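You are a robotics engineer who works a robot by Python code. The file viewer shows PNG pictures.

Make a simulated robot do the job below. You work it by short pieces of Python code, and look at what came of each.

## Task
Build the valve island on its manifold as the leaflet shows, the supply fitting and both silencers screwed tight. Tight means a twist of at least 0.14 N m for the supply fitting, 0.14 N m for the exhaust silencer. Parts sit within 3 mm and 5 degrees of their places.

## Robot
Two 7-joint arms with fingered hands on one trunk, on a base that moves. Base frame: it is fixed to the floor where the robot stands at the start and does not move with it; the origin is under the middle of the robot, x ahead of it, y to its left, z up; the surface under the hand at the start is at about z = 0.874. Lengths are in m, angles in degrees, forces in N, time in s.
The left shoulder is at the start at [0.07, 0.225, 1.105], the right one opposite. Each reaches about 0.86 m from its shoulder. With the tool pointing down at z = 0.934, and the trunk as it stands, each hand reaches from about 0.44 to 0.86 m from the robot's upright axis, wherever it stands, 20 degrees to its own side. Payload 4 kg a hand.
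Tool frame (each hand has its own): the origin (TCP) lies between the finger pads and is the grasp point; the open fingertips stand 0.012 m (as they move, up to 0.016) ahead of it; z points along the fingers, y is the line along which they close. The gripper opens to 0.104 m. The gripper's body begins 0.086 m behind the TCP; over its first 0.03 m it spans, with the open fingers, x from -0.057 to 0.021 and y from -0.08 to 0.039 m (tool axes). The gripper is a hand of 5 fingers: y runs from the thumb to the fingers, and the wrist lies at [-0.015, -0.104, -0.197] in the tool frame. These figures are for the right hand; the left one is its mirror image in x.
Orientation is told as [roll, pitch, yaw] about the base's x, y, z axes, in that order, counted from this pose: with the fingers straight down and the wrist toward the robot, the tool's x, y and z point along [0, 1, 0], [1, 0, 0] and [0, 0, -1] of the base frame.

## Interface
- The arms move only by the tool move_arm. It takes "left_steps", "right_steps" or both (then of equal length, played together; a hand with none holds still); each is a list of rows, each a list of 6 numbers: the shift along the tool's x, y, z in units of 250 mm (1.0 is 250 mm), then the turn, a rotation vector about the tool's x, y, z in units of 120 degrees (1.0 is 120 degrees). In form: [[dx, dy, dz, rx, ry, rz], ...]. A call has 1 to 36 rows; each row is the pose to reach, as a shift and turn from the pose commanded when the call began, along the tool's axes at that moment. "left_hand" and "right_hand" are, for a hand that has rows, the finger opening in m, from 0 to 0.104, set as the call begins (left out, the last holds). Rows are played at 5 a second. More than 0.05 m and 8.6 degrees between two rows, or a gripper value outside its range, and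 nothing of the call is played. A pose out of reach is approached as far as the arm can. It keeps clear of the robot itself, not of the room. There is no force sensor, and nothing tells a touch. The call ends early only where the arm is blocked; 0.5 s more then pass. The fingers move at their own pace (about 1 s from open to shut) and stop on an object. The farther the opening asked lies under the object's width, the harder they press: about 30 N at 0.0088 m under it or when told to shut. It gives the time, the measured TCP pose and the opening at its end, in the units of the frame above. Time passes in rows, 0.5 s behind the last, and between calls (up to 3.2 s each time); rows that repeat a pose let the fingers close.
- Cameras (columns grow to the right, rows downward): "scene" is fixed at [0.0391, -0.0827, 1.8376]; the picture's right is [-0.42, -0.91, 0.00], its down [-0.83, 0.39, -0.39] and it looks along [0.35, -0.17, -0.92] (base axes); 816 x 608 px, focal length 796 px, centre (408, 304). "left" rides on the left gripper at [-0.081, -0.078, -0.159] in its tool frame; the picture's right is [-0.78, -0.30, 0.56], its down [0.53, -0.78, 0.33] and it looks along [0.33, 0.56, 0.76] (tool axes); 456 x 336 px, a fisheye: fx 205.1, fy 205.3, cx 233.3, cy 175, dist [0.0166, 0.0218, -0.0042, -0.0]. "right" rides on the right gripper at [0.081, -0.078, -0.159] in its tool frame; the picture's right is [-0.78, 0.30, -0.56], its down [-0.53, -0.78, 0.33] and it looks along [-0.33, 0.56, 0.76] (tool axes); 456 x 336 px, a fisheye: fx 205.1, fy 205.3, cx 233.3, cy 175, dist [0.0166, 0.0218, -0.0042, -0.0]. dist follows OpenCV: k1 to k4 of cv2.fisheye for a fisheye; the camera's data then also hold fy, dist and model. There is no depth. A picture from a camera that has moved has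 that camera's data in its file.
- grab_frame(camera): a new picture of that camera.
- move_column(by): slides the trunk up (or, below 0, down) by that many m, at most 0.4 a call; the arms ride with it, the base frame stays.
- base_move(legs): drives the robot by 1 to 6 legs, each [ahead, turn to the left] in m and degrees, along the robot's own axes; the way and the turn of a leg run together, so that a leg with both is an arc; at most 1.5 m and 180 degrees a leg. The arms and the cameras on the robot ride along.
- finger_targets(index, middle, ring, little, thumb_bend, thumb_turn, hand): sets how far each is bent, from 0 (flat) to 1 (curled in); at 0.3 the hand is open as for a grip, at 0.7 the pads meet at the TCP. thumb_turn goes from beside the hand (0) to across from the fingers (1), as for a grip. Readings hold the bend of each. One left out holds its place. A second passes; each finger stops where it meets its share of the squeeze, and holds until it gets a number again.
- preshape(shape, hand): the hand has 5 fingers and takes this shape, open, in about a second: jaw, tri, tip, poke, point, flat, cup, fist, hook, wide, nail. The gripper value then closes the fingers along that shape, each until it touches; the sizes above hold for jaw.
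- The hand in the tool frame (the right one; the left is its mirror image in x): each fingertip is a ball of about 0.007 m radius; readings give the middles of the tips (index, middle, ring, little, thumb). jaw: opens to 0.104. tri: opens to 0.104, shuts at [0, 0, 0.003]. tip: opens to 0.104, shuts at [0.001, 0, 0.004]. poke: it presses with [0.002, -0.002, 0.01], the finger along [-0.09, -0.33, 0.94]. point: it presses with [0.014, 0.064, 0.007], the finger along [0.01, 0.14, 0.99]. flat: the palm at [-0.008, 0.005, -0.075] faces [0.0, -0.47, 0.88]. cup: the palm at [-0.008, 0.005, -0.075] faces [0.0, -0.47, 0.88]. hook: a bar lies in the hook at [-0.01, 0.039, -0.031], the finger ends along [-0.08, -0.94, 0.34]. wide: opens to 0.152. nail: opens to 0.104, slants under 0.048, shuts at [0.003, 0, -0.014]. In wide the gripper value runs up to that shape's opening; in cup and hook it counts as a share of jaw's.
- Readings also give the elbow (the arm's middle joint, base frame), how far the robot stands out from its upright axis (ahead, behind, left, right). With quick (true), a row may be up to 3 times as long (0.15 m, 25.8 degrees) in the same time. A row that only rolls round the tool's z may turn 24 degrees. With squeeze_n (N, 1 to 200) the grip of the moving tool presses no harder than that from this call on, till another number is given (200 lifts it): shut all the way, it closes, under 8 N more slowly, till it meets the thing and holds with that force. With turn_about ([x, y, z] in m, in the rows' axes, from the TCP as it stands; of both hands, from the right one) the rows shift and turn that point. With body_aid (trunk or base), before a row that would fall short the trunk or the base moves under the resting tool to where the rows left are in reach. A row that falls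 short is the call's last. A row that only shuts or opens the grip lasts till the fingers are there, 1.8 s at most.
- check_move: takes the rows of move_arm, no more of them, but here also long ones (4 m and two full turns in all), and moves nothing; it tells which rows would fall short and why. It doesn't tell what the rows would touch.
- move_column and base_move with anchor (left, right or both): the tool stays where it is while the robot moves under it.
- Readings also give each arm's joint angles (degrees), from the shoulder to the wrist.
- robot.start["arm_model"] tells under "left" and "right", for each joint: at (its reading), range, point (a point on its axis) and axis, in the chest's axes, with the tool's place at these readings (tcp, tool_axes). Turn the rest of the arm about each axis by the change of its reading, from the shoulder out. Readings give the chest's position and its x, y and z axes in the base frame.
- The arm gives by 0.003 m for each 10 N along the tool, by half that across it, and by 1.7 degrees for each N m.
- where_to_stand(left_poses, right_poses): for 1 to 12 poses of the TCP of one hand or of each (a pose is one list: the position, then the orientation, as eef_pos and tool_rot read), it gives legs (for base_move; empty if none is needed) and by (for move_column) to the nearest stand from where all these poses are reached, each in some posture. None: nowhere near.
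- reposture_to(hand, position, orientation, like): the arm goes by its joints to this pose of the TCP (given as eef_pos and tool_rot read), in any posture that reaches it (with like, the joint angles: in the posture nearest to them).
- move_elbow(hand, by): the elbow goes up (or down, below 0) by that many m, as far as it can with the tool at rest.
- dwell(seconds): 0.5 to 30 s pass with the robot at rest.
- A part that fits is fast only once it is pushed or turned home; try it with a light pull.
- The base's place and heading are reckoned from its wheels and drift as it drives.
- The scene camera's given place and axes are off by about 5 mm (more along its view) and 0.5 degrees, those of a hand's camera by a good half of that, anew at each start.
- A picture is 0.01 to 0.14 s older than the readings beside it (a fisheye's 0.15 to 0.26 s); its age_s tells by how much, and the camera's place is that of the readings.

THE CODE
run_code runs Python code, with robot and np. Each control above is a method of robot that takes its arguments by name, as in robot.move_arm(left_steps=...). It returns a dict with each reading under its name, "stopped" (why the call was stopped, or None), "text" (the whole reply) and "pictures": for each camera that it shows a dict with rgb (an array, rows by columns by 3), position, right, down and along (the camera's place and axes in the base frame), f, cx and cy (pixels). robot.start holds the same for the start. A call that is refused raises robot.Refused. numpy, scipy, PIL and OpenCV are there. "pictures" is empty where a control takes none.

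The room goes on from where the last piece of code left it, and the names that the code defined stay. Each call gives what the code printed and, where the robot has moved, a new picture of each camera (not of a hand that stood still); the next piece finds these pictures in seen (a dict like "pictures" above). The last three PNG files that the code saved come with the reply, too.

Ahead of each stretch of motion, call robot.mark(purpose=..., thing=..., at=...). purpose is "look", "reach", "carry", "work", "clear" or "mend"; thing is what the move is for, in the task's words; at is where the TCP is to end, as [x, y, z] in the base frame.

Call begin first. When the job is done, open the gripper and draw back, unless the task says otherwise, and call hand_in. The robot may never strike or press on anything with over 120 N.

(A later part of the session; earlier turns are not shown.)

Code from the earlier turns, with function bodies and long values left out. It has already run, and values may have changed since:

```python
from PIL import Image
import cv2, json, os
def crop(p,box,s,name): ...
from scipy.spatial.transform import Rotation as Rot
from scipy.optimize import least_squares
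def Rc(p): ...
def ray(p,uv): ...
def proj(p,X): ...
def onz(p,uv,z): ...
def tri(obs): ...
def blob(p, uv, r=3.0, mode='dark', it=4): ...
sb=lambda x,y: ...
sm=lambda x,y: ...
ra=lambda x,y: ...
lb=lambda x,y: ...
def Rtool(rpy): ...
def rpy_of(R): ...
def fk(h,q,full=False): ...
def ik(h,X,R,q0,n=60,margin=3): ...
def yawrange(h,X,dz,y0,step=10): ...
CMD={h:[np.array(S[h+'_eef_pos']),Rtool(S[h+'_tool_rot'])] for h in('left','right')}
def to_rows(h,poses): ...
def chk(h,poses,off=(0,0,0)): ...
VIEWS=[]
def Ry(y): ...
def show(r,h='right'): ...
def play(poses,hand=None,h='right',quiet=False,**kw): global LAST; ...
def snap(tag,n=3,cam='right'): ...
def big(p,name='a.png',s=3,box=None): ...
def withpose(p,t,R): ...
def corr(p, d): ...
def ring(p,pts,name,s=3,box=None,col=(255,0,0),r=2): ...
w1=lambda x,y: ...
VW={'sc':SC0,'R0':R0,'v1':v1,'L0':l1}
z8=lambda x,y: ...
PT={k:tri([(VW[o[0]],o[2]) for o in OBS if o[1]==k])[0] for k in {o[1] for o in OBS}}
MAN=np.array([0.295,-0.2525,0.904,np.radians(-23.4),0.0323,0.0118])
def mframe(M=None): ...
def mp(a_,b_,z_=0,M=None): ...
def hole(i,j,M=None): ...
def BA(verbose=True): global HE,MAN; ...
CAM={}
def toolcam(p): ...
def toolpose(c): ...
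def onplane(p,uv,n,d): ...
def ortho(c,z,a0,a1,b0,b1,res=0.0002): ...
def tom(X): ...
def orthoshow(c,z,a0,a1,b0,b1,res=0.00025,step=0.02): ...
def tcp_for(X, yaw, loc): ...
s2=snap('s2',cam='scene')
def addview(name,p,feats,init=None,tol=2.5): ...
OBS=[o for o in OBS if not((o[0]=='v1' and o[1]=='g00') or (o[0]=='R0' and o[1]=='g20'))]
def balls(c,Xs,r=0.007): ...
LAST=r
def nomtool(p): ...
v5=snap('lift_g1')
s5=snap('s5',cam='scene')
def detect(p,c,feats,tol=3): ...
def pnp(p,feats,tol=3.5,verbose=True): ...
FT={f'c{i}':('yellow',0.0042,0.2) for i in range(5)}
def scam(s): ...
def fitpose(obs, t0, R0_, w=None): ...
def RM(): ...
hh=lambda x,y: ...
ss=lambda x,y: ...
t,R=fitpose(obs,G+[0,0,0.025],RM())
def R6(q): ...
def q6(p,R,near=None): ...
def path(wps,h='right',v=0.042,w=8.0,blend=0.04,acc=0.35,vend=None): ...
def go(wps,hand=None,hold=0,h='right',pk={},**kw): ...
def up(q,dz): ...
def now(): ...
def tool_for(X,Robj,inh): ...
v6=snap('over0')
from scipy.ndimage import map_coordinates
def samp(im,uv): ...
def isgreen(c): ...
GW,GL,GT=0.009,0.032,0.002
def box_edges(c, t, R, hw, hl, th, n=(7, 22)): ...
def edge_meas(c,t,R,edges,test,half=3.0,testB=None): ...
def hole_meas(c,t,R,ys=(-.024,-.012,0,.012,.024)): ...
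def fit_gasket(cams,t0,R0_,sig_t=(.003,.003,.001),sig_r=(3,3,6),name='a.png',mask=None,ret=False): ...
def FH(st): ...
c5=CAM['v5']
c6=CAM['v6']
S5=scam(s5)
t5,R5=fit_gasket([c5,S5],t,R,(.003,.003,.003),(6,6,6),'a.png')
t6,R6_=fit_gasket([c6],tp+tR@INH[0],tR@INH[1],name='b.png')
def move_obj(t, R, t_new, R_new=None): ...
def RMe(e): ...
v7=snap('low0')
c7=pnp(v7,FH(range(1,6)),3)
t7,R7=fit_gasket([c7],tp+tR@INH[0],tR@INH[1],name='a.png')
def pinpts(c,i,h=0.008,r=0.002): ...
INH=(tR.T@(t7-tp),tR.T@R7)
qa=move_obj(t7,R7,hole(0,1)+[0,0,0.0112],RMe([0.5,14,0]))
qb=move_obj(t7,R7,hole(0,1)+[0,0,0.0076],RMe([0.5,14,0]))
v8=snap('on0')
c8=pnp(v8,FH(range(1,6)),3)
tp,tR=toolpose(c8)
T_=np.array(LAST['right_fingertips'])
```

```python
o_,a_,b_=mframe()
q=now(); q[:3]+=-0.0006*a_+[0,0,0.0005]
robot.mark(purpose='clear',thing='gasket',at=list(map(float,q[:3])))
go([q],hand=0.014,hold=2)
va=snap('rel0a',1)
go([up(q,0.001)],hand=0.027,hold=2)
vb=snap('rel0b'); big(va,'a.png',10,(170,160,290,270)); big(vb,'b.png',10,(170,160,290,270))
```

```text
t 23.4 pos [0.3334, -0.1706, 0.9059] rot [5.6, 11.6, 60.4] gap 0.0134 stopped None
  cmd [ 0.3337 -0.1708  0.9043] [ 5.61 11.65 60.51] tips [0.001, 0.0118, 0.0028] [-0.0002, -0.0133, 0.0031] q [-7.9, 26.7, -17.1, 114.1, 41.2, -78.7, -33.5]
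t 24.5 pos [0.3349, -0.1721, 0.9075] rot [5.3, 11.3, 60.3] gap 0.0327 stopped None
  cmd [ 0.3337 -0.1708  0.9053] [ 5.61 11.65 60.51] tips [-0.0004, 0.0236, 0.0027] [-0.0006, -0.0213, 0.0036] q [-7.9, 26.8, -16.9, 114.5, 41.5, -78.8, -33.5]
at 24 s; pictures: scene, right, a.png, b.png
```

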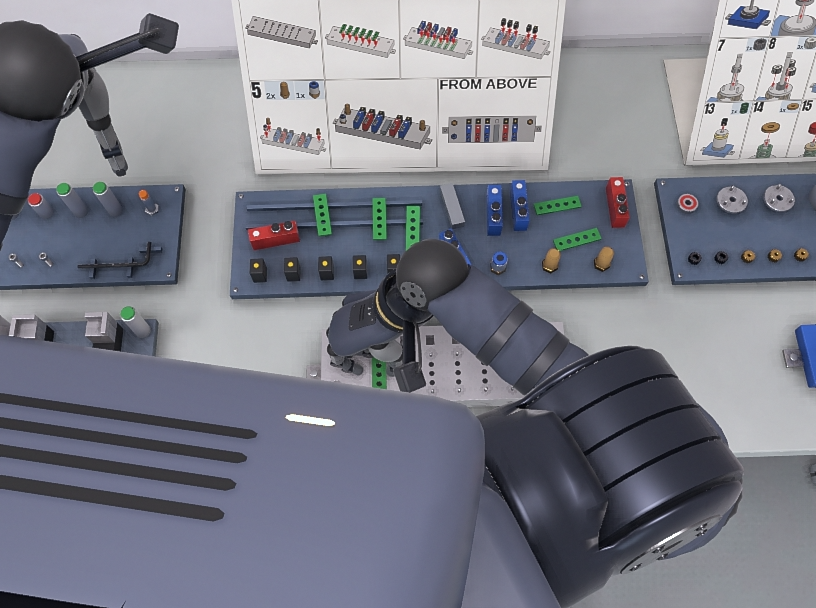

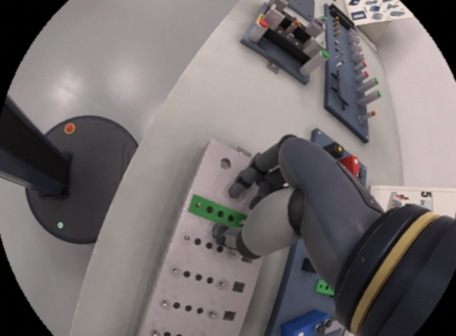

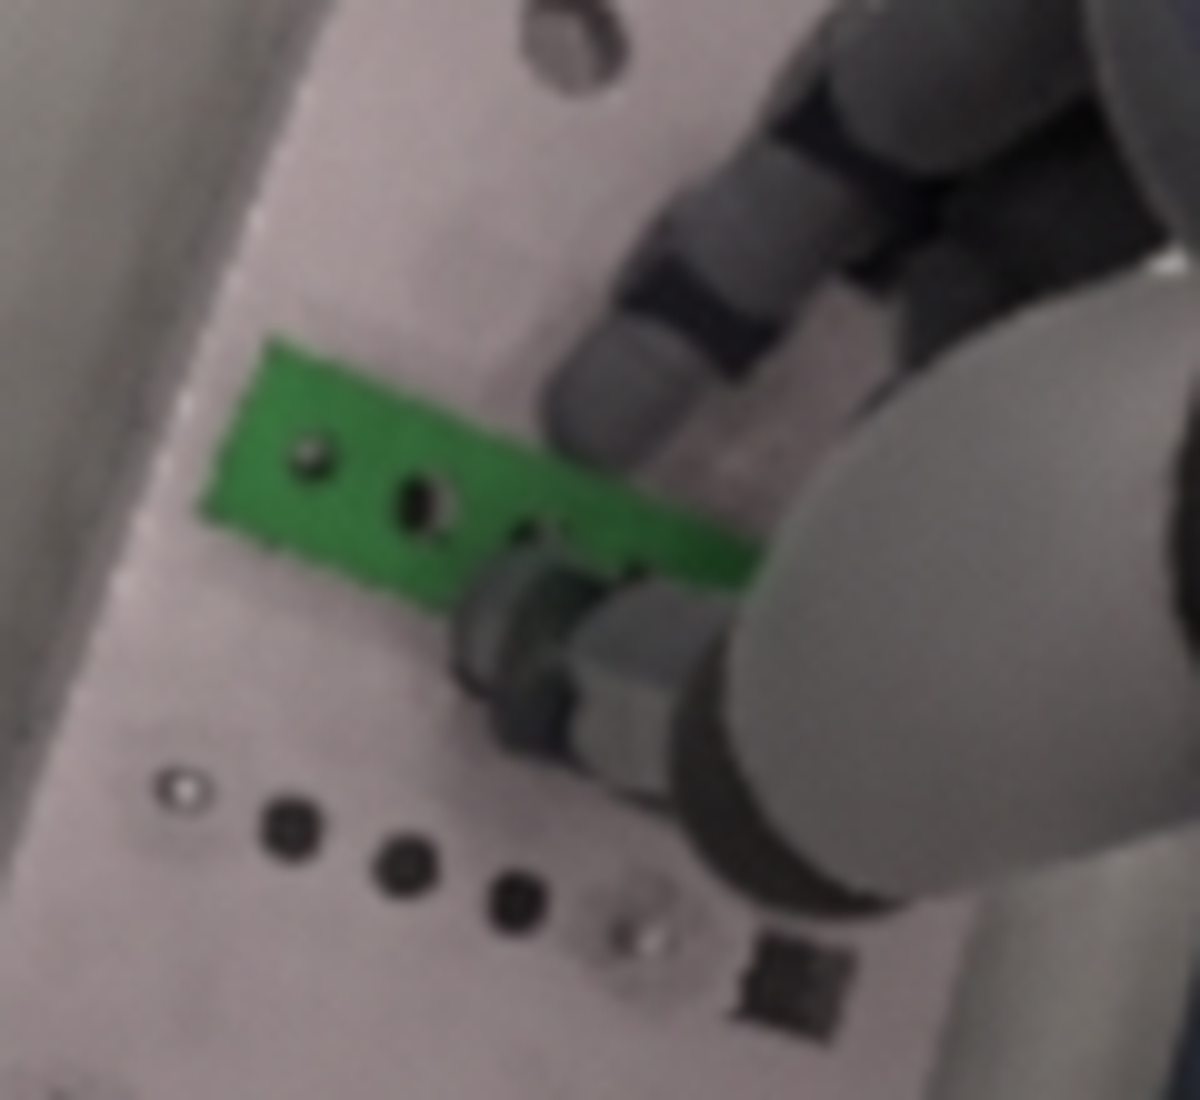

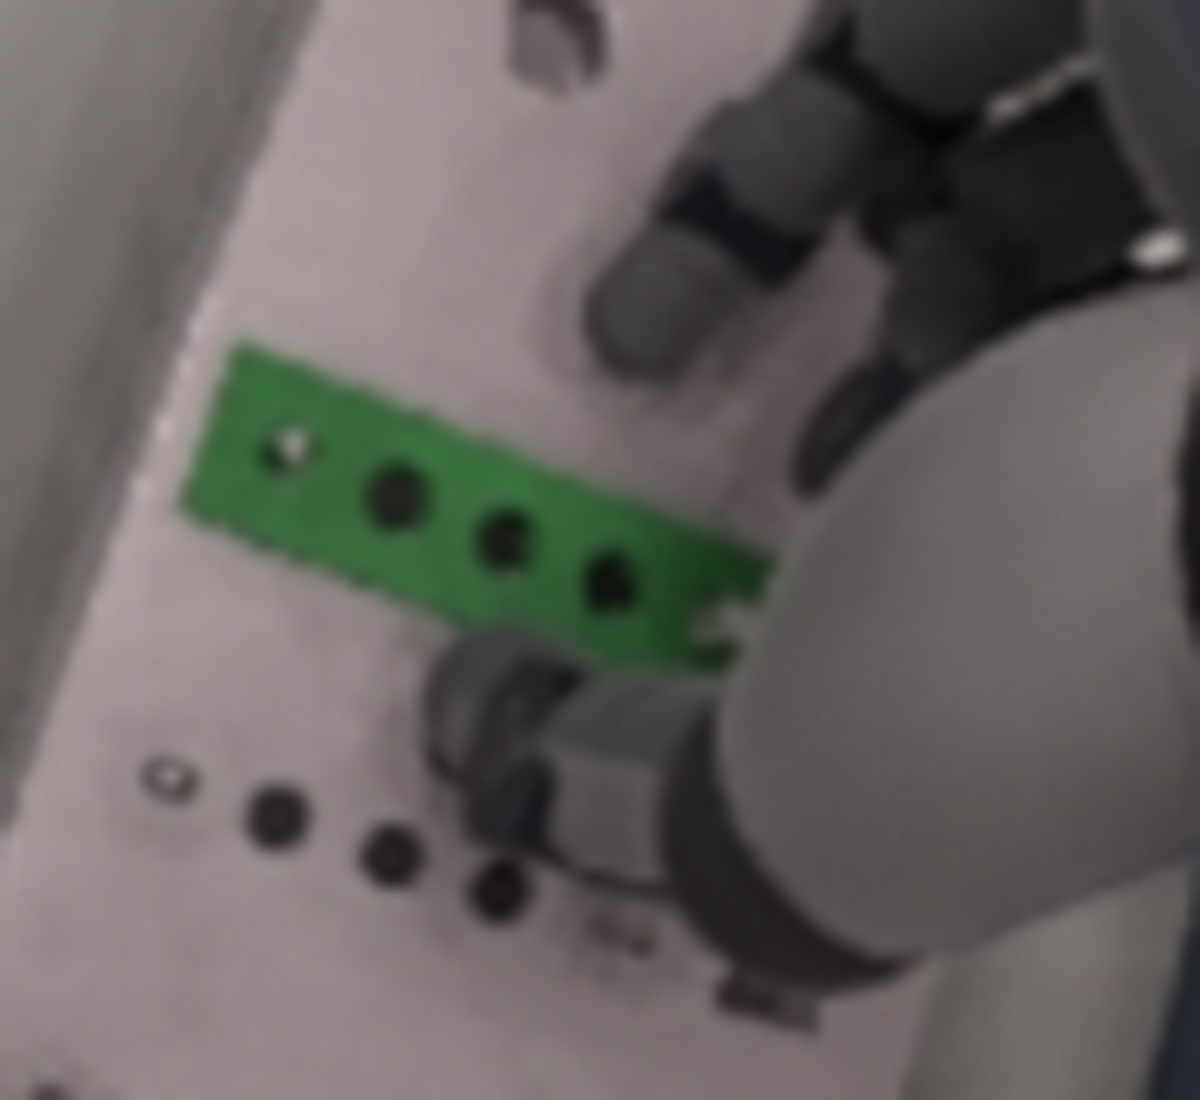

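```python
c=pnp(vb,FH(range(1,6)),3); fit_gasket([c],hole(0,1)+[0,0,0.002],RM(),(.002,.002,.003),(1,1,3),'c.png')
q=now(); robot.mark(purpose='clear',thing='gasket',at=list(map(float,q[:3]+[0.02,0,0.05])))
go([up(q,0.03),(q[0]+0.04,q[1]-0.005,0.965,66,-2,2)],pk=dict(blend=0.02))
LAST=robot.preshape(shape='nail',hand='right')
s=snap('s',cam='scene'); Sx=scam(s)
G0,RG0=fit_gasket([CAM['v2'],scam(s2)],(PT['g00']+PT['g01'])/2*[1,1,0]+[0,0,0.8873],RMe([0,0,7.5]),(.002,.002,.001),(1,1,3),None)
NAILC=np.array([0.0025,0.0,-0.0148])  # middle between the tips' centres
def yaw_of(R): return np.degrees(np.arctan2(R[1,1],R[0,1]))
yw=yaw_of(RG0)+90; T=tcp_for([G0[0],G0[1],0.8853+0.0062],yw,NAILC); print(T,yw)
robot.mark(purpose='reach',thing='gasket',at=list(map(float,T)))
go([(T[0],T[1],0.945,yw),(T[0],T[1],T[2]+0.013,yw)],hand=0.028,hold=2)
v9=snap('hover_g0'); s9=snap('s9',cam='scene')
c9=pnp(v9,{k:v for k,v in FT.items() if k!='g21'},3.5); tp,tR=toolpose(c9); print('tool-cmd m',(tp-CMD['right'][0])@RM()*1000)
T_=np.array(LAST['right_fingertips']); Xs=tp+T_[[0,4]]@tR.T; print('tips rel gasket',(Xs-G0)@RG0*1000)
ring(c9,balls(c9,Xs),'a.png',9,(170,150,290,270),r=1); S9=scam(s9); ring(S9,balls(S9,Xs),'b.png',12,(270,175,375,250),r=1)
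```

```text
pnp n 8 rms 0.09 d [-1.2562  0.18    0.7048] [ 0.0009 -0.0612  0.0232]
gasket m [-82.2897   0.1876   3.1182] rot [ 0.2026 -0.3747  0.3076] n [45] [4] med 0.52 sd [0.15 0.21 0.77] [0.9 1.1 0.2]
t 25.7 pos [0.374, -0.1764, 0.9654] rot [0.9, 2.5, 65.9] gap 0.0288 stopped None
  cmd [ 0.3737 -0.1758  0.965 ] [ 1.01  2.64 66.02] tips [0.0, 0.021, 0.0042] [-0.0006, -0.0213, 0.0036] q [-4.2, 29.6, -11.9, 118.1, 52.2, -79.2, -40.9]
gasket m [-156.7954  236.4735   -5.9725] rot [-1.0706 -4.3309  7.6985] n [51, 38] [3, 3] med 0.36 sd [0.08 0.1  0.15] [0.3 0.7 0.2]
[ 0.5774 -0.2013  0.8767] 74.25876793077705
t 29.0 pos [0.5771, -0.2002, 0.8898] rot [0.1, 0.0, 74.3] gap 0.0275 stopped None
  cmd [ 0.5774 -0.2013  0.8897] [ 0.    0.   74.26] tips [0.0018, 0.0211, -0.0133] [0.0015, -0.0227, -0.0153] q [33.1, 18.0, -19.4, 54.6, 61.6, -72.8, -77.5]
pnp n 7 rms 0.07 d [ 0.6503 -0.2112  0.7052] [-0.008   0.041  -0.0115]
tool-cmd m [-0.3551 -0.4303  0.5023]
tips rel gasket [[-20.2366  -0.0239  17.5   ]
 [ 23.5888   0.3115  16.1752]]
at 29 s; pictures: scene, right, c.png, a.png, b.png
```

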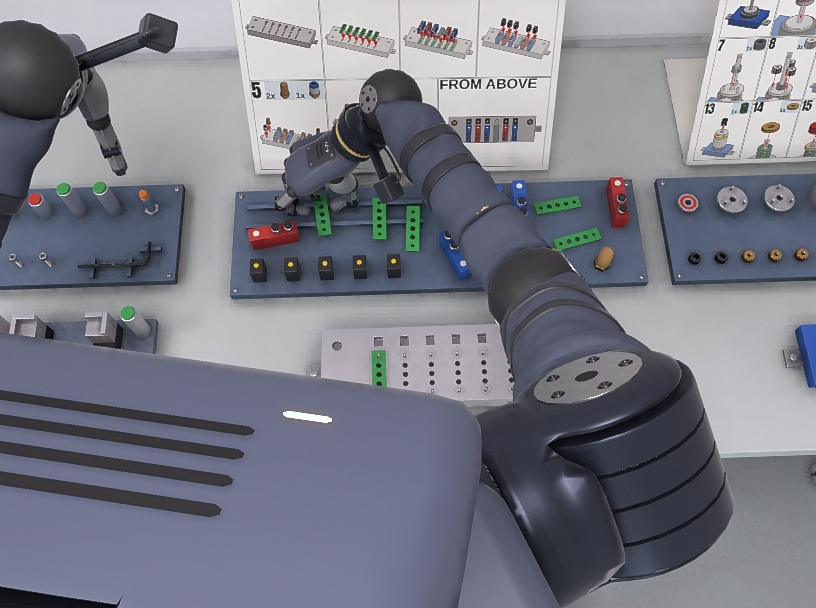

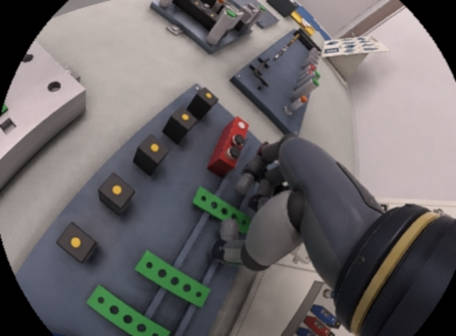

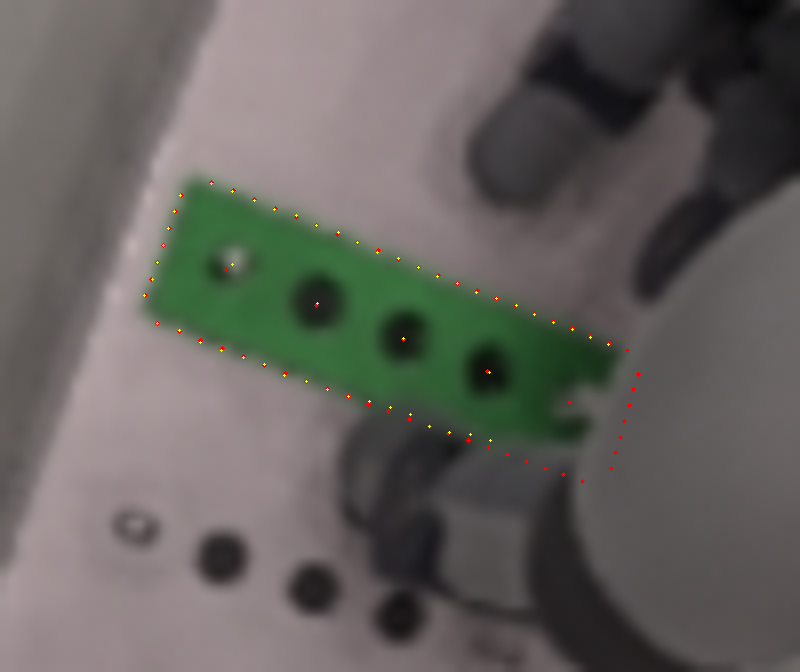

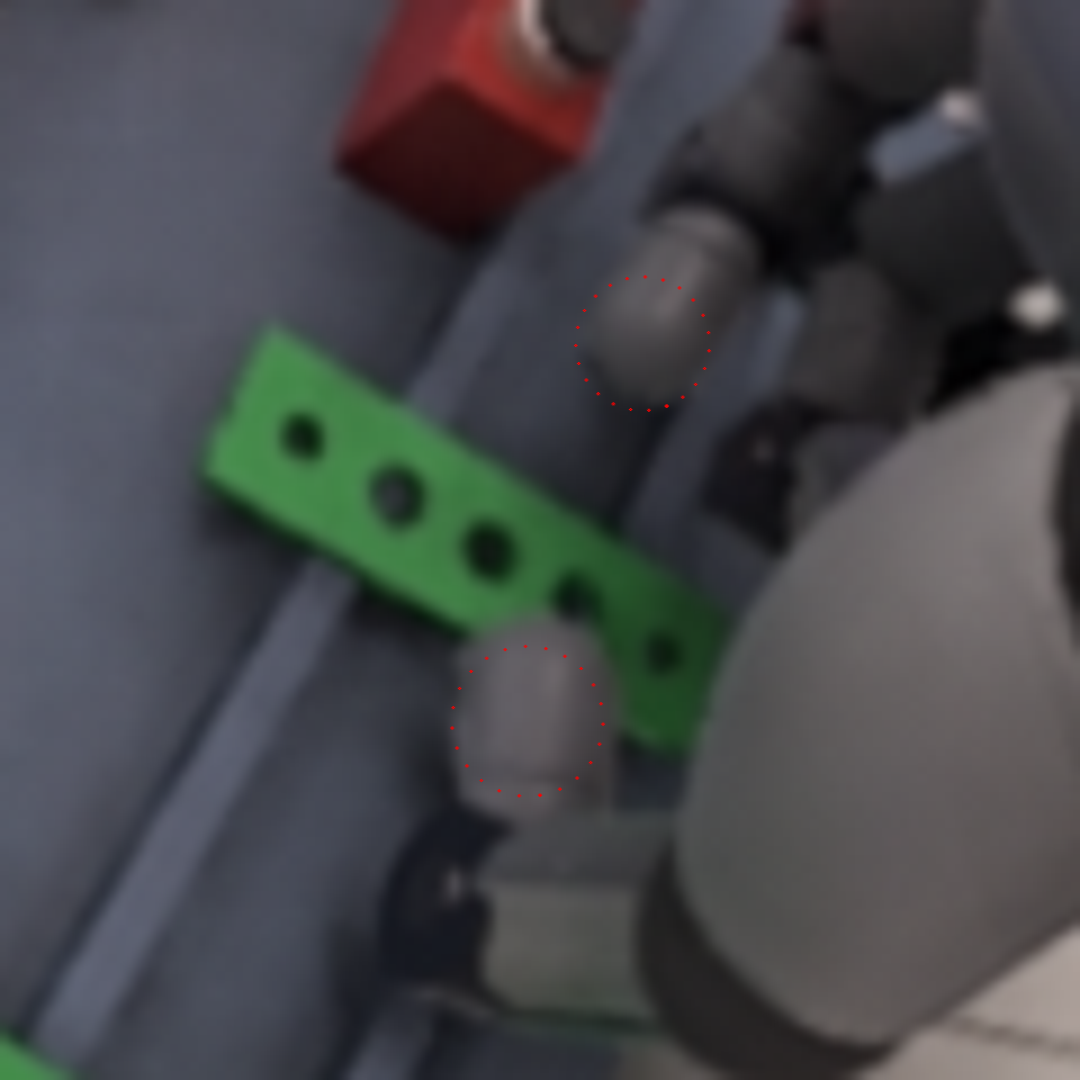

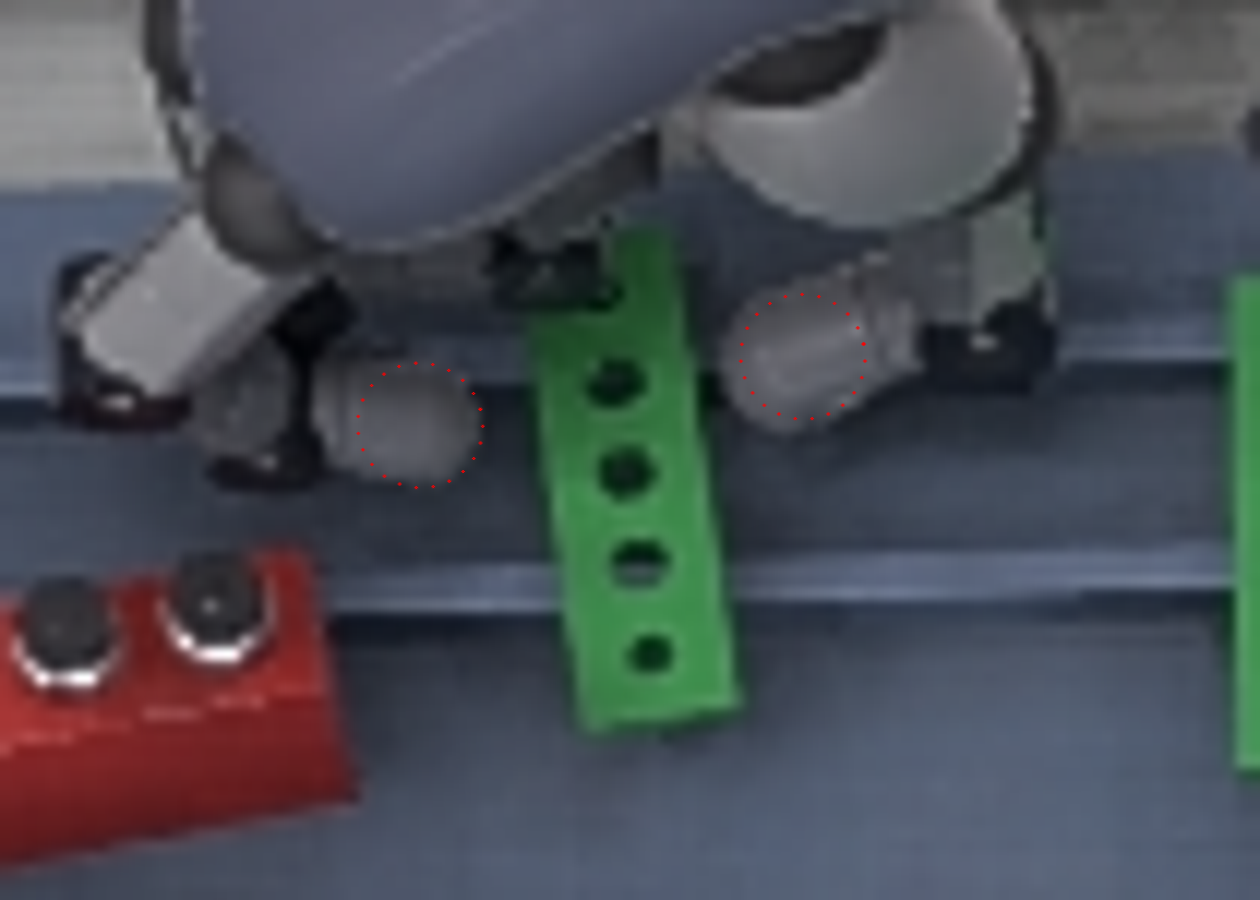

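```python
def fit_dims(cams,t,R):
    E=[(c,edge_meas(c,t,R,box_edges(c,t,R,GW,GL,GT),isgreen,2.8)) for c in cams]; Hh=[(c,hole_meas(c,t,R)) for c in cams]
    def f(x):
        tt=t+x[:3]; RR=Rot.from_rotvec([0,0,x[3]]).as_matrix()@R; res=[]
        for c,M in E:
            P=np.array([m[0] for m in M]).copy()
            sx=np.abs(np.abs(P[:,0])-GW)<1e-6; sy=np.abs(np.abs(P[:,1])-GL)<1e-6
            P[sx,0]*=x[4]/GW; P[sy,1]*=x[5]/GL; P[:,2]*=x[6]/GT
            res.append(((proj(c,tt+P@RR.T)-np.array([m[2] for m in M]))*np.array([m[1] for m in M])).sum(1)/0.25)
        for c,M in Hh:
            for P,u in M: res.append((proj(c,tt+RR@(P*[1,1,x[6]/GT]))-u)/0.2)
        return np.concatenate(res)
    r=least_squares(f,[0,0,0,0,GW,GL,GT],x_scale=1e-3,loss='cauchy',f_scale=1.5); print(t+r.x[:3],r.x[4:]*1000,np.sqrt(np.diag(np.linalg.inv(r.jac.T@r.jac)))[[2,4,5,6]]*1000)
fit_dims([c9,CAM['v2'],CAM['v5'],CAM['sc'],CAM['v1']],G0,RMe([0,0,7.7]))
G2=(PT['g20']+PT['g21'])/2
fit_dims([c9,CAM['v2'],CAM['v5'],CAM['sc'],CAM['v1']],G2,RMe([0,0,0]))
# rails' top from two views
for z in(0.8835,0.8845,0.8855):
    out=[]
    for c in(c9,CAM['sc']):
        im=ortho(c,z,-0.135,-0.10,0.21,0.265,0.0001).astype(float).mean(2).mean(1) if c is c9 else ortho(c,z,-0.105,-0.09,0.21,0.265,0.0001).astype(float).mean(2).mean(1)
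        d=np.gradient(im); b=0.265-np.arange(len(im))*0.0001
        out.append((round(b[300+np.argmin(d[300:])]*1000,1),round(b[300+np.argmax(d[300:430])]*1000,1)))
    print(z,out)
```

```text
[ 0.5747 -0.2007  0.8871] [ 9.0514 31.9906  0.4062] [0.1579 0.0569 0.0838 0.2451]
[ 0.535  -0.2691  0.8878] [ 8.9076 31.735   1.0318] [0.2466 0.0328 0.0829 0.3355]
0.8835 [(np.float64(220.7), np.float64(226.3)), (np.float64(221.0), np.float64(226.5))]
0.8845 [(np.float64(220.4), np.float64(226.0)), (np.float64(220.5), np.float64(225.9))]
0.8855 [(np.float64(220.1), np.float64(225.6)), (np.float64(219.9), np.float64(225.5))]
at 29 s; pictures: none, as the robot has not moved
```

```python
GT=0.0025
q=now(); q[:3]+=-0.0009*RG0[:,0]; q[2]=0.8764
go([q],pk=dict(v=0.008))
play([tuple(CMD['right'])]*2,hand=0.0,squeeze_n=5)
vb=snap('closed_g0',1)
robot.mark(purpose='carry',thing='gasket',at=list(map(float,hole(1,1))))
go([up(q,0.024)],pk=dict(v=0.008,acc=0.5))
v10=snap('lift_g0'); s10=snap('s',cam='scene')
c10=pnp(v10,{k:v for k,v in FT.items() if k!='g01'},3.5); tp,tR=toolpose(c10)
big(vb,'b.png',9,(170,150,290,270))
t,R=fit_gasket([c10,scam(s10)],G0+[0,0,0.024],RMe([0,0,7.7]),(.003,.003,.003),(8,8,8),'a.png')
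print('in tool',tR.T@(t-tp)*1000)
```

```text
t 30.1 pos [0.5785, -0.2004, 0.8769] rot [0.1, 0.0, 74.3] gap 0.0275 stopped None
  cmd [ 0.5776 -0.2004  0.8764] [ 0.    0.   74.26] tips [0.0018, 0.0211, -0.0133] [0.0015, -0.0227, -0.0153] q [33.6, 17.1, -19.5, 51.0, 61.8, -71.2, -79.8]
t 31.8 pos [0.5775, -0.2009, 0.8763] rot [0.1, 0.0, 74.3] gap 0.0115 stopped None
  cmd [ 0.5776 -0.2004  0.8764] [ 0.    0.   74.26] tips [0.0029, 0.0143, -0.0128] [0.0032, -0.0158, -0.0153] q [33.6, 17.2, -19.5, 51.1, 61.8, -71.2, -79.8]
t 33.2 pos [0.577, -0.2004, 0.9007] rot [0.1, 0.0, 74.3] gap 0.0112 stopped None
  cmd [ 0.5776 -0.2004  0.9004] [ 0.    0.   74.26] tips [0.0029, 0.0143, -0.0128] [0.0026, -0.0148, -0.0151] q [32.7, 18.6, -19.3, 57.2, 61.5, -74.0, -75.6]
pnp n 7 rms 0.07 d [-1.4616  0.701   0.4821] [ 0.0707 -0.0625 -0.0962]
gasket m [-157.0963  235.5715   16.115 ] rot [ 2.4754 -9.2865  5.6919] n [40, 44] [2, 4] med 0.64 sd [0.09 0.11 0.25] [0.7 0.7 0.3]
in tool [  1.85     0.1561 -10.3701]
at 33 s; pictures: scene, right, b.png, a.png
```

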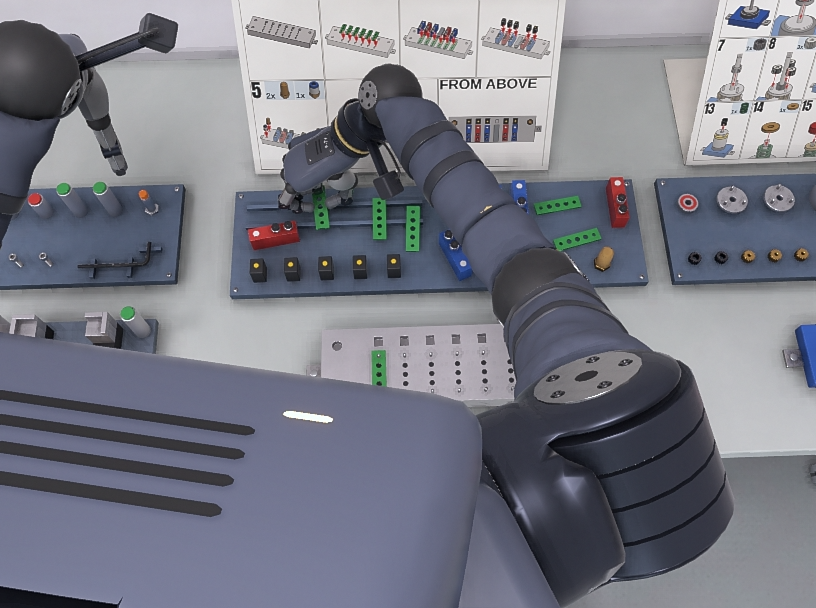

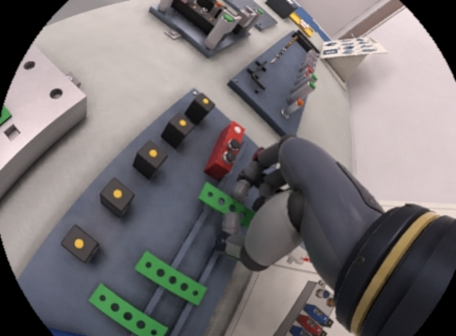

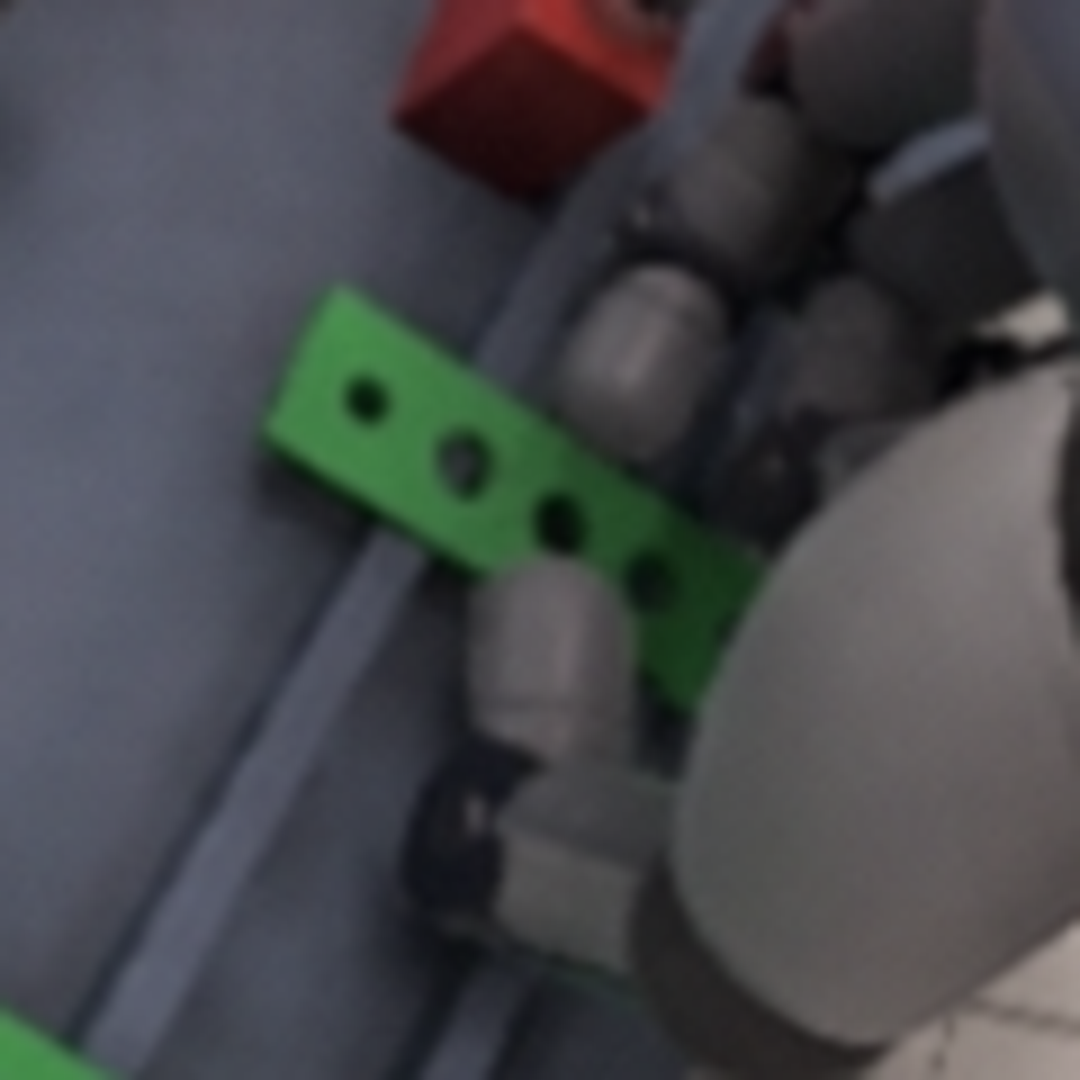

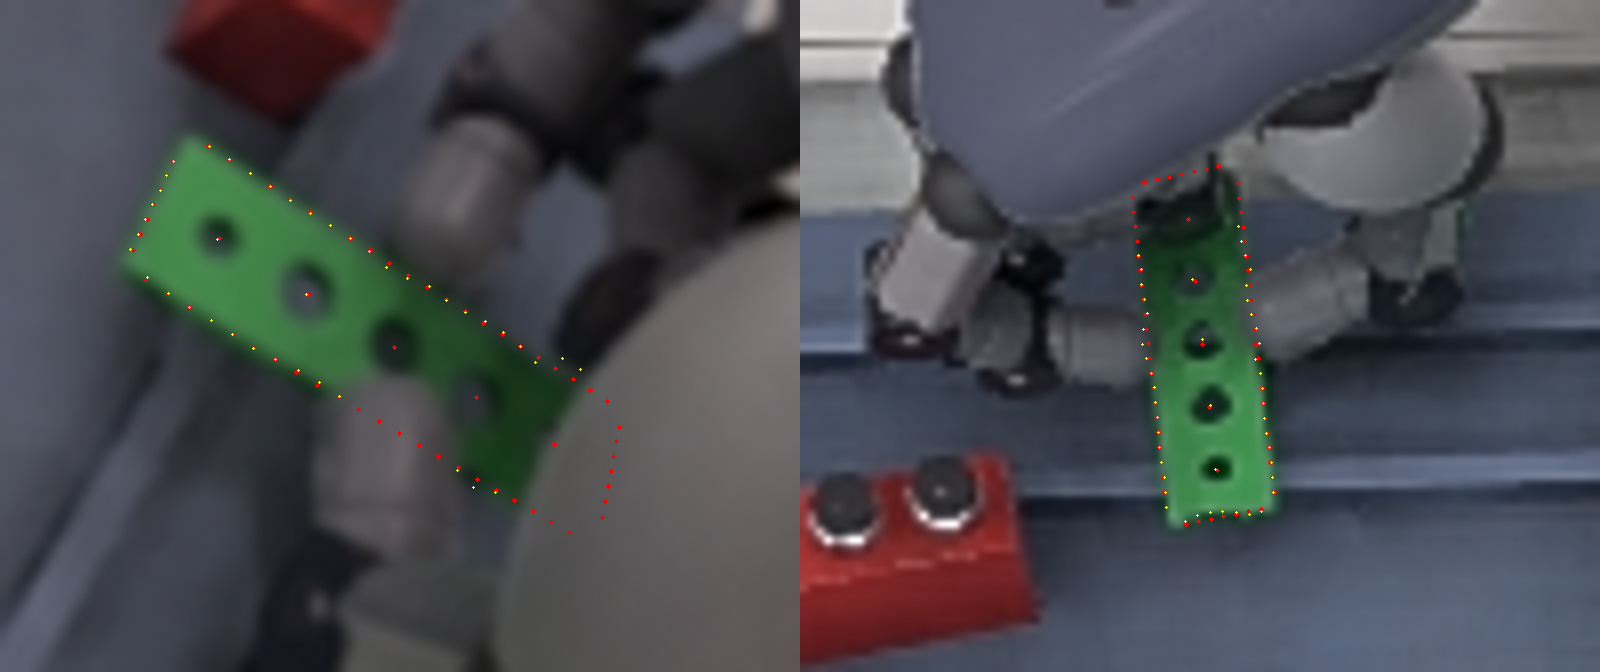

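```python
GT=0.0008
t,R=fit_gasket([c10,scam(s10)],t,R,(.003,.003,.003),(8,8,8),None); INH=(tR.T@(t-tp),tR.T@R); print(INH[0]*1000)
GT=0.0022
OFF=np.array([-0.0019,-0.001,0.0005])  # camera-derived tool minus commanded, at the manifold
def carry_gasket(i,z=0.016,via=0.05):
    e=Rot.from_matrix(RM().T@(Ry(np.degrees(MAN[3])+90)@INH[1])).as_euler('xyz',degrees=True)
    qT=tool_for(hole(i,1)+[0,0,z]-OFF,RMe([0,0.5*e[1],0]),INH); print('target',qT)
    q0=now(); q0[2]=max(q0[2]+0.02,0.935); q1=qT.copy(); q1[2]=max(qT[2]+0.035,0.935)
    robot.mark(purpose='carry',thing='gasket',at=list(map(float,qT[:3]-[0,0,z-0.005])))
    go([q0,q1,qT],hold=1)
def look_gasket(i,name='a.png',skip=()):
    global INH,tp,tR,cg,tg,Rg
    v=snap('m'); cg=pnp(v,FH([k for k in range(6) if k!=i and k not in skip]),3); tp,tR=toolpose(cg)
    tg,Rg=fit_gasket([cg],tp+tR@INH[0],tR@INH[1],(.003,.003,.0006),(1.5,2,6),name)
    INH=(tR.T@(tg-tp),tR.T@Rg); print('err',(tom(tg)-tom(hole(i,1)))*1000,'inh',INH[0]*1000,'tool-cmd',(tp-CMD['right'][0])*1000)
carry_gasket(1)
look_gasket(1,skip=(0,))
s=snap('s',cam='scene'); big(s,'b.png',8,(340,310,480,410))
```

```text
gasket m [-156.9209  235.4219   15.1499] rot [ 2.0651 -3.2375  6.0882] n [41, 45] [2, 4] med 0.53 sd [0.09 0.11 0.24] [0.7 0.7 0.3]
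[ 2.0222  0.0039 -9.4048]
target [ 0.3189 -0.2046  0.8996 68.1869  2.2509  1.2368]
t 35.6 pos [0.3186, -0.2039, 0.899] rot [2.1, -1.5, 68.3] gap 0.0119 stopped None
  cmd [ 0.3189 -0.2046  0.8996] [ 1.99 -1.63 68.16] tips [0.0049, 0.0124, -0.0137] [0.003, -0.0162, -0.014] q [-18.5, 31.5, -6.4, 112.7, 60.6, -67.1, -58.3]
pnp n 8 rms 0.28 d [ 0.3456 -0.3043 -1.0053] [-0.0458  0.0466  0.0567]
gasket m [-48.8486  -0.9454  17.3705] rot [10.5608 -9.7294 -0.5766] n [35] [2] med 0.47 sd [0.31 0.17 0.56] [1.6 0.8 0.9]
err [ 0.7204 -0.9454 17.3705] inh [ 2.4678 -0.3215 -9.3525] tool-cmd [-2.5425 -1.154   1.9109]
at 36 s; pictures: scene, right, a.png, b.png
```

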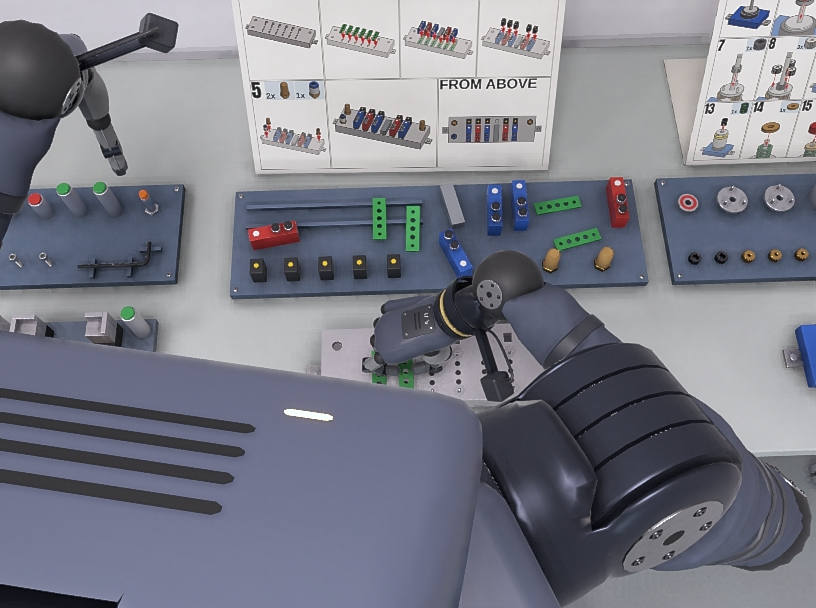

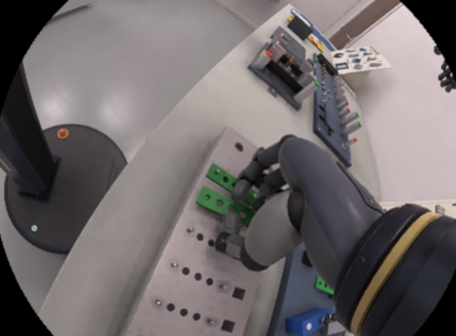

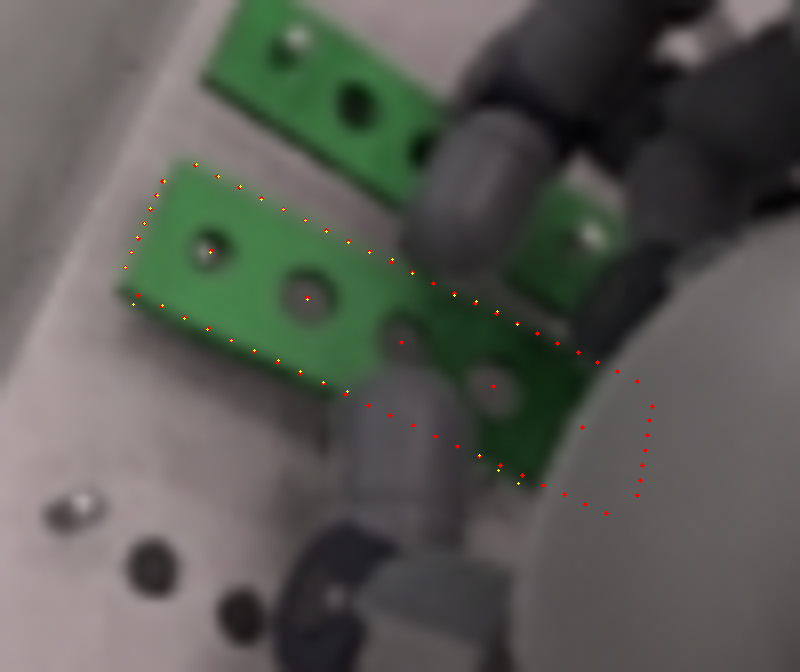

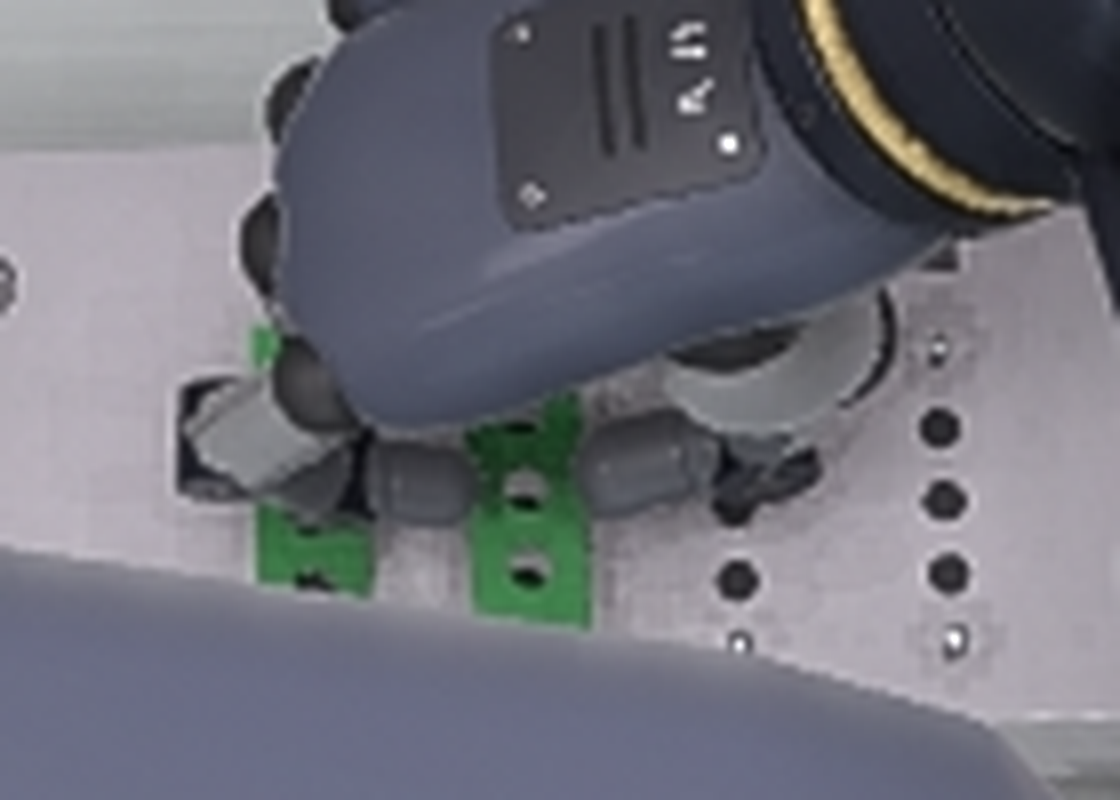

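```python
def isgreen(c): return (c[...,1]>1.3*c[...,0])&(c[...,1]>1.3*c[...,2])&(c[...,1]>22)
def detect(p,c,feats,tol=3):
    ob=[]; im=p['rgb'].astype(float); an=np.linspace(0,6.28,24)
    for k,(mode,rad,sig) in feats.items():
        X=PT[k]; uv0=proj(c,X); r=rad*c['f']/np.linalg.norm(X-c['position'])+1.0
        if not(6<uv0[0]<p['rgb'].shape[1]-6 and 6<uv0[1]<p['rgb'].shape[0]-6): continue
        if np.hypot(uv0[0]-c['cx'],uv0[1]-c['cy'])>222 and c.get('model'): continue
        uv=blob(p,uv0,r,mode)
        if np.linalg.norm(uv-uv0)>tol: continue
        if mode in('dark','ngreen'):
            g=samp(im,uv+(r+.8)*np.c_[np.cos(an),np.sin(an)])[:,1]; ce=samp(im,uv[None])[0,1]
            if g.min()-ce<0.6*(np.median(g)-ce) or np.median(g)-ce<25: continue
        if mode=='yellow':
            ce=samp(im,uv[None])[0]
            if ce[0]+ce[1]-2*ce[2]<100: continue
        ob.append((k,uv,sig))
    return ob
v11=VIEWS[-1]; s11=s
cg=pnp(v11,FH([0,2,3,4,5]),3); print([o[0] for o in cg['ob']]); tp,tR=toolpose(cg); print((tp-CMD['right'][0])*1000)
# profile across the seated gasket
for bb in(-0.018,-0.029):
    aa=np.arange(-0.100,-0.064,0.0005); im=samp(cg['rgb'].astype(float),proj(cg,np.array([mp(a,bb,0) for a in aa])))
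    print(bb,[(round((a+0.0826)*1000,1),int(c[1]),int(c[0])) for a,c in zip(aa,im) if abs(abs(a+0.0826)-0.0095)<0.0045])
print(tom(cg['position']))
for GT in(0.002,0.003):
    tg,Rg=fit_gasket([cg,scam(s11)],tp+tR@INH[0],tR@INH[1],(.003,.003,.001),(6,3,6),'a.png')
```

```text
pnp n 8 rms 0.24 d [ 0.294  -0.5076 -0.2082] [-0.2049 -0.0599 -0.0682]
['h02', 'h22', 'h30', 'h31', 'h32', 'h40', 'h41', 'h42']
[-2.4099 -1.1558  1.0817]
-0.018 [(np.float64(-13.9), 139, 152), (np.float64(-13.4), 138, 150), (np.float64(-12.9), 137, 148), (np.float64(-12.4), 136, 145), (np.float64(-11.9), 135, 141), (np.float64(-11.4), 134, 136), (np.float64(-10.9), 132, 129), (np.float64(-10.4), 128, 119), (np.float64(-9.9), 123, 108), (np.float64(-9.4), 117, 96), (np.float64(-8.9), 112, 84), (np.float64(-8.4), 107, 73), (np.float64(-7.9), 105, 66), (np.float64(-7.4), 105, 61), (np.float64(-6.9), 105, 58), (np.float64(-6.4), 105, 57), (np.float64(-5.9), 106, 57), (np.float64(-5.4), 106, 57), (np.float64(5.1), 106, 56), (np.float64(5.6), 107, 57), (np.float64(6.1), 105, 57), (np.float64(6.6), 103, 57), (np.float64(7.1), 95, 54), (np.float64(7.6), 84, 49), (np.float64(8.1), 72, 44), (np.float64(8.6), 69, 47), (np.float64(9.1), 68, 54), (np.float64(9.6), 75, 68), (np.float64(10.1), 89, 88), (np.float64(10.6), 103, 108), (np.float64(11.1), 112, 120), (np.float64(11.6), 118, 127), (np.float64(12.1), 119, 131), (np.float64(12.6), 116, 127), (np.float64(13.1), 112, 124), (np.float64(13.6), 110, 122)]
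-0.029 [(np.float64(-13.9), 147, 159), (np.float64(-13.4), 146, 159), (np.float64(-12.9), 146, 158), (np.float64(-12.4), 146, 155), (np.float64(-11.9), 145, 152), (np.float64(-11.4), 145, 149), (np.float64(-10.9), 142, 141), (np.float64(-10.4), 140, 132), (np.float64(-9.9), 136, 122), (np.float64(-9.4), 131, 109), (np.float64(-8.9), 126, 97), (np.float64(-8.4), 122, 85), (np.float64(-7.9), 120, 77), (np.float64(-7.4), 118, 71), (np.float64(-6.9), 117, 66), (np.float64(-6.4), 117, 64), (np.float64(-5.9), 118, 63), (np.float64(-5.4), 118, 62), (np.float64(5.1), 110, 61), (np.float64(5.6), 110, 62), (np.float64(6.1), 109, 63), (np.float64(6.6), 107, 63), (np.float64(7.1), 100, 60), (np.float64(7.6), 90, 55), (np.float64(8.1), 81, 51), (np.float64(8.6), 77, 55), (np.float64(9.1), 76, 63), (np.float64(9.6), 84, 77), (np.float64(10.1), 98, 96), (np.float64(10.6), 112, 115), (np.float64(11.1), 121, 127), (np.float64(11.6), 128, 136), (np.float64(12.1), 131, 141), (np.float64(12.6), 131, 142), (np.float64(13.1), 131, 142), (np.float64(13.6), 131, 142)]
[ 0.0354 -0.0692  0.1677]
gasket m [-49.1727  -0.6604  15.9483] rot [ 9.7316 -9.4099  0.1568] n [37, 23] [2, 2] med 0.52 sd [0.1  0.09 0.23] [0.9 0.7 0.4]
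gasket m [-49.3729  -0.7178  16.3645] rot [  9.7814 -13.0492  -0.448 ] n [37, 22] [2, 2] med 0.51 sd [0.1  0.1  0.23] [0.9 0.7 0.4]
at 36 s; pictures: a.png
```

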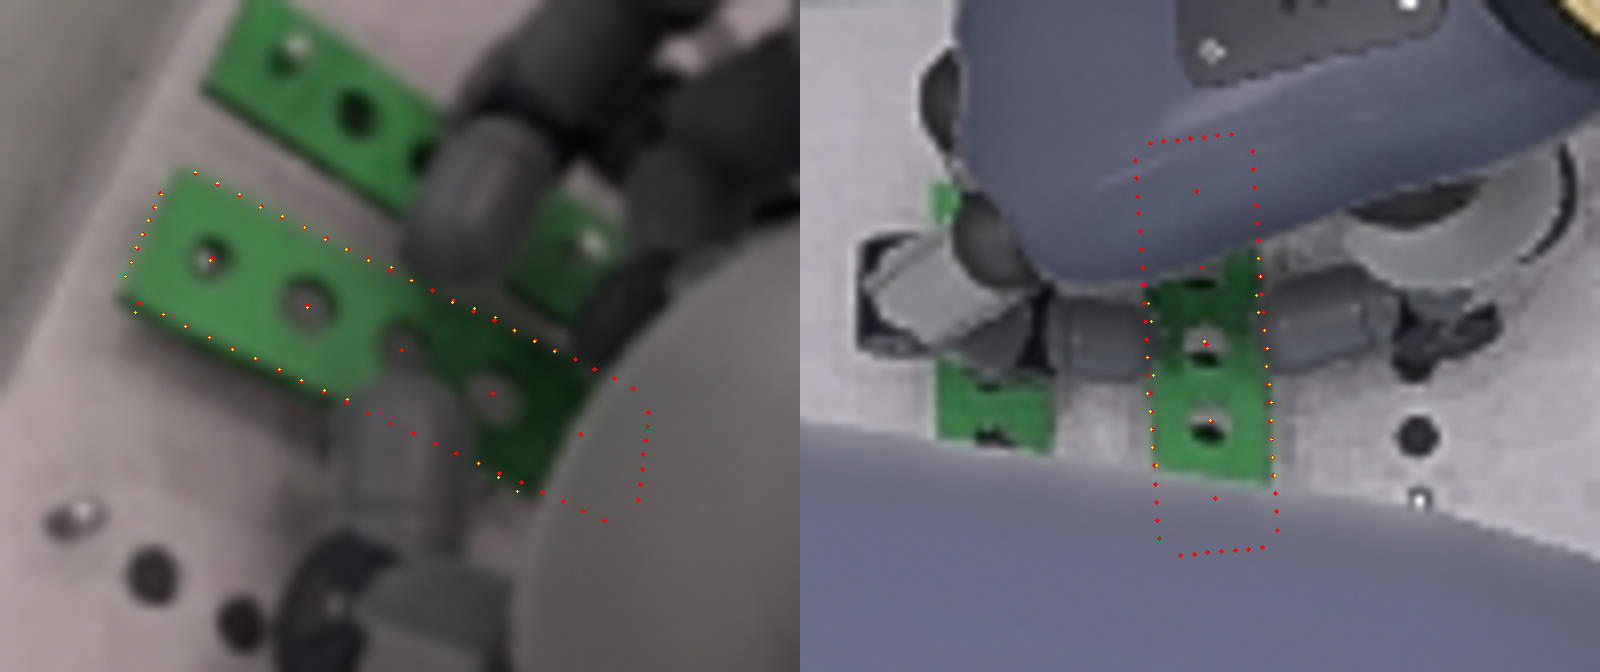

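```python
GT=0.0016
def look_gasket(i,name='a.png',skip=(),scene=True,sr=(5,2,5)):
    global INH,tp,tR,cg,tg,Rg
    v=snap('m'); cg=pnp(v,FH([k for k in range(6) if k!=i and k not in skip]),3); tp,tR=toolpose(cg)
    cams=[cg]+([scam(snap('s',cam='scene'))] if scene else [])
    tg,Rg=fit_gasket(cams,tp+tR@INH[0],tR@INH[1],(.003,.003,.0007),sr,name)
    INH=(tR.T@(tg-tp),tR.T@Rg); print('err',(tom(tg)-tom(hole(i,1)))*1000,'inh',INH[0]*1000,'tool-cmd',(tp-CMD['right'][0])*1000)
def eul(R): return Rot.from_matrix(RM().T@R).as_euler('xyz',degrees=True)
look_gasket(1,skip=(0,),name=None)
go([move_obj(tg,Rg,hole(1,1)+[0,0,0.012],RMe([0,eul(Rg)[1]+2,0]))],pk=dict(v=0.006,w=5),hold=1)
look_gasket(1,skip=(0,))
```

```text
pnp n 7 rms 0.03 d [ 0.3695 -0.3727 -1.2774] [-0.0066  0.0409  0.0301]
gasket m [-49.0952  -0.9014  16.7719] rot [ 9.6601 -7.8899  0.3835] n [37, 23] [2, 2] med 0.53 sd [0.1  0.09 0.23] [0.9 0.7 0.4]
err [ 0.4738 -0.9014 16.7719] inh [ 2.2216 -0.1081 -8.4831] tool-cmd [-2.6891 -1.0818  2.1844]
t 37.1 pos [0.3188, -0.2055, 0.8958] rot [11.4, -3.7, 66.1] gap 0.0017 stopped None
  cmd [ 0.3184 -0.2036  0.8944] [11.57 -3.69 66.17] tips [0.0037, 0.0063, -0.013] [0.003, -0.0099, -0.0151] q [-14.5, 31.4, -6.2, 106.0, 68.5, -71.6, -57.1]
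pnp n 7 rms 0.04 d [-0.9474  0.6014 -0.095 ] [-0.0283 -0.0721 -0.0099]
gasket m [-50.9872   1.1773   9.874 ] rot [-0.0623 -6.0401 -1.6756] n [6, 0] [0, 0] med 0.06 sd [0.42 0.2  0.7 ] [3.2 2.  1.6]
err [-1.4182  1.1773  9.874 ] inh [ 2.2219  0.9747 -8.4444] tool-cmd [-1.1413 -1.4394  0.2749]
at 37 s; pictures: scene, right, a.png
```

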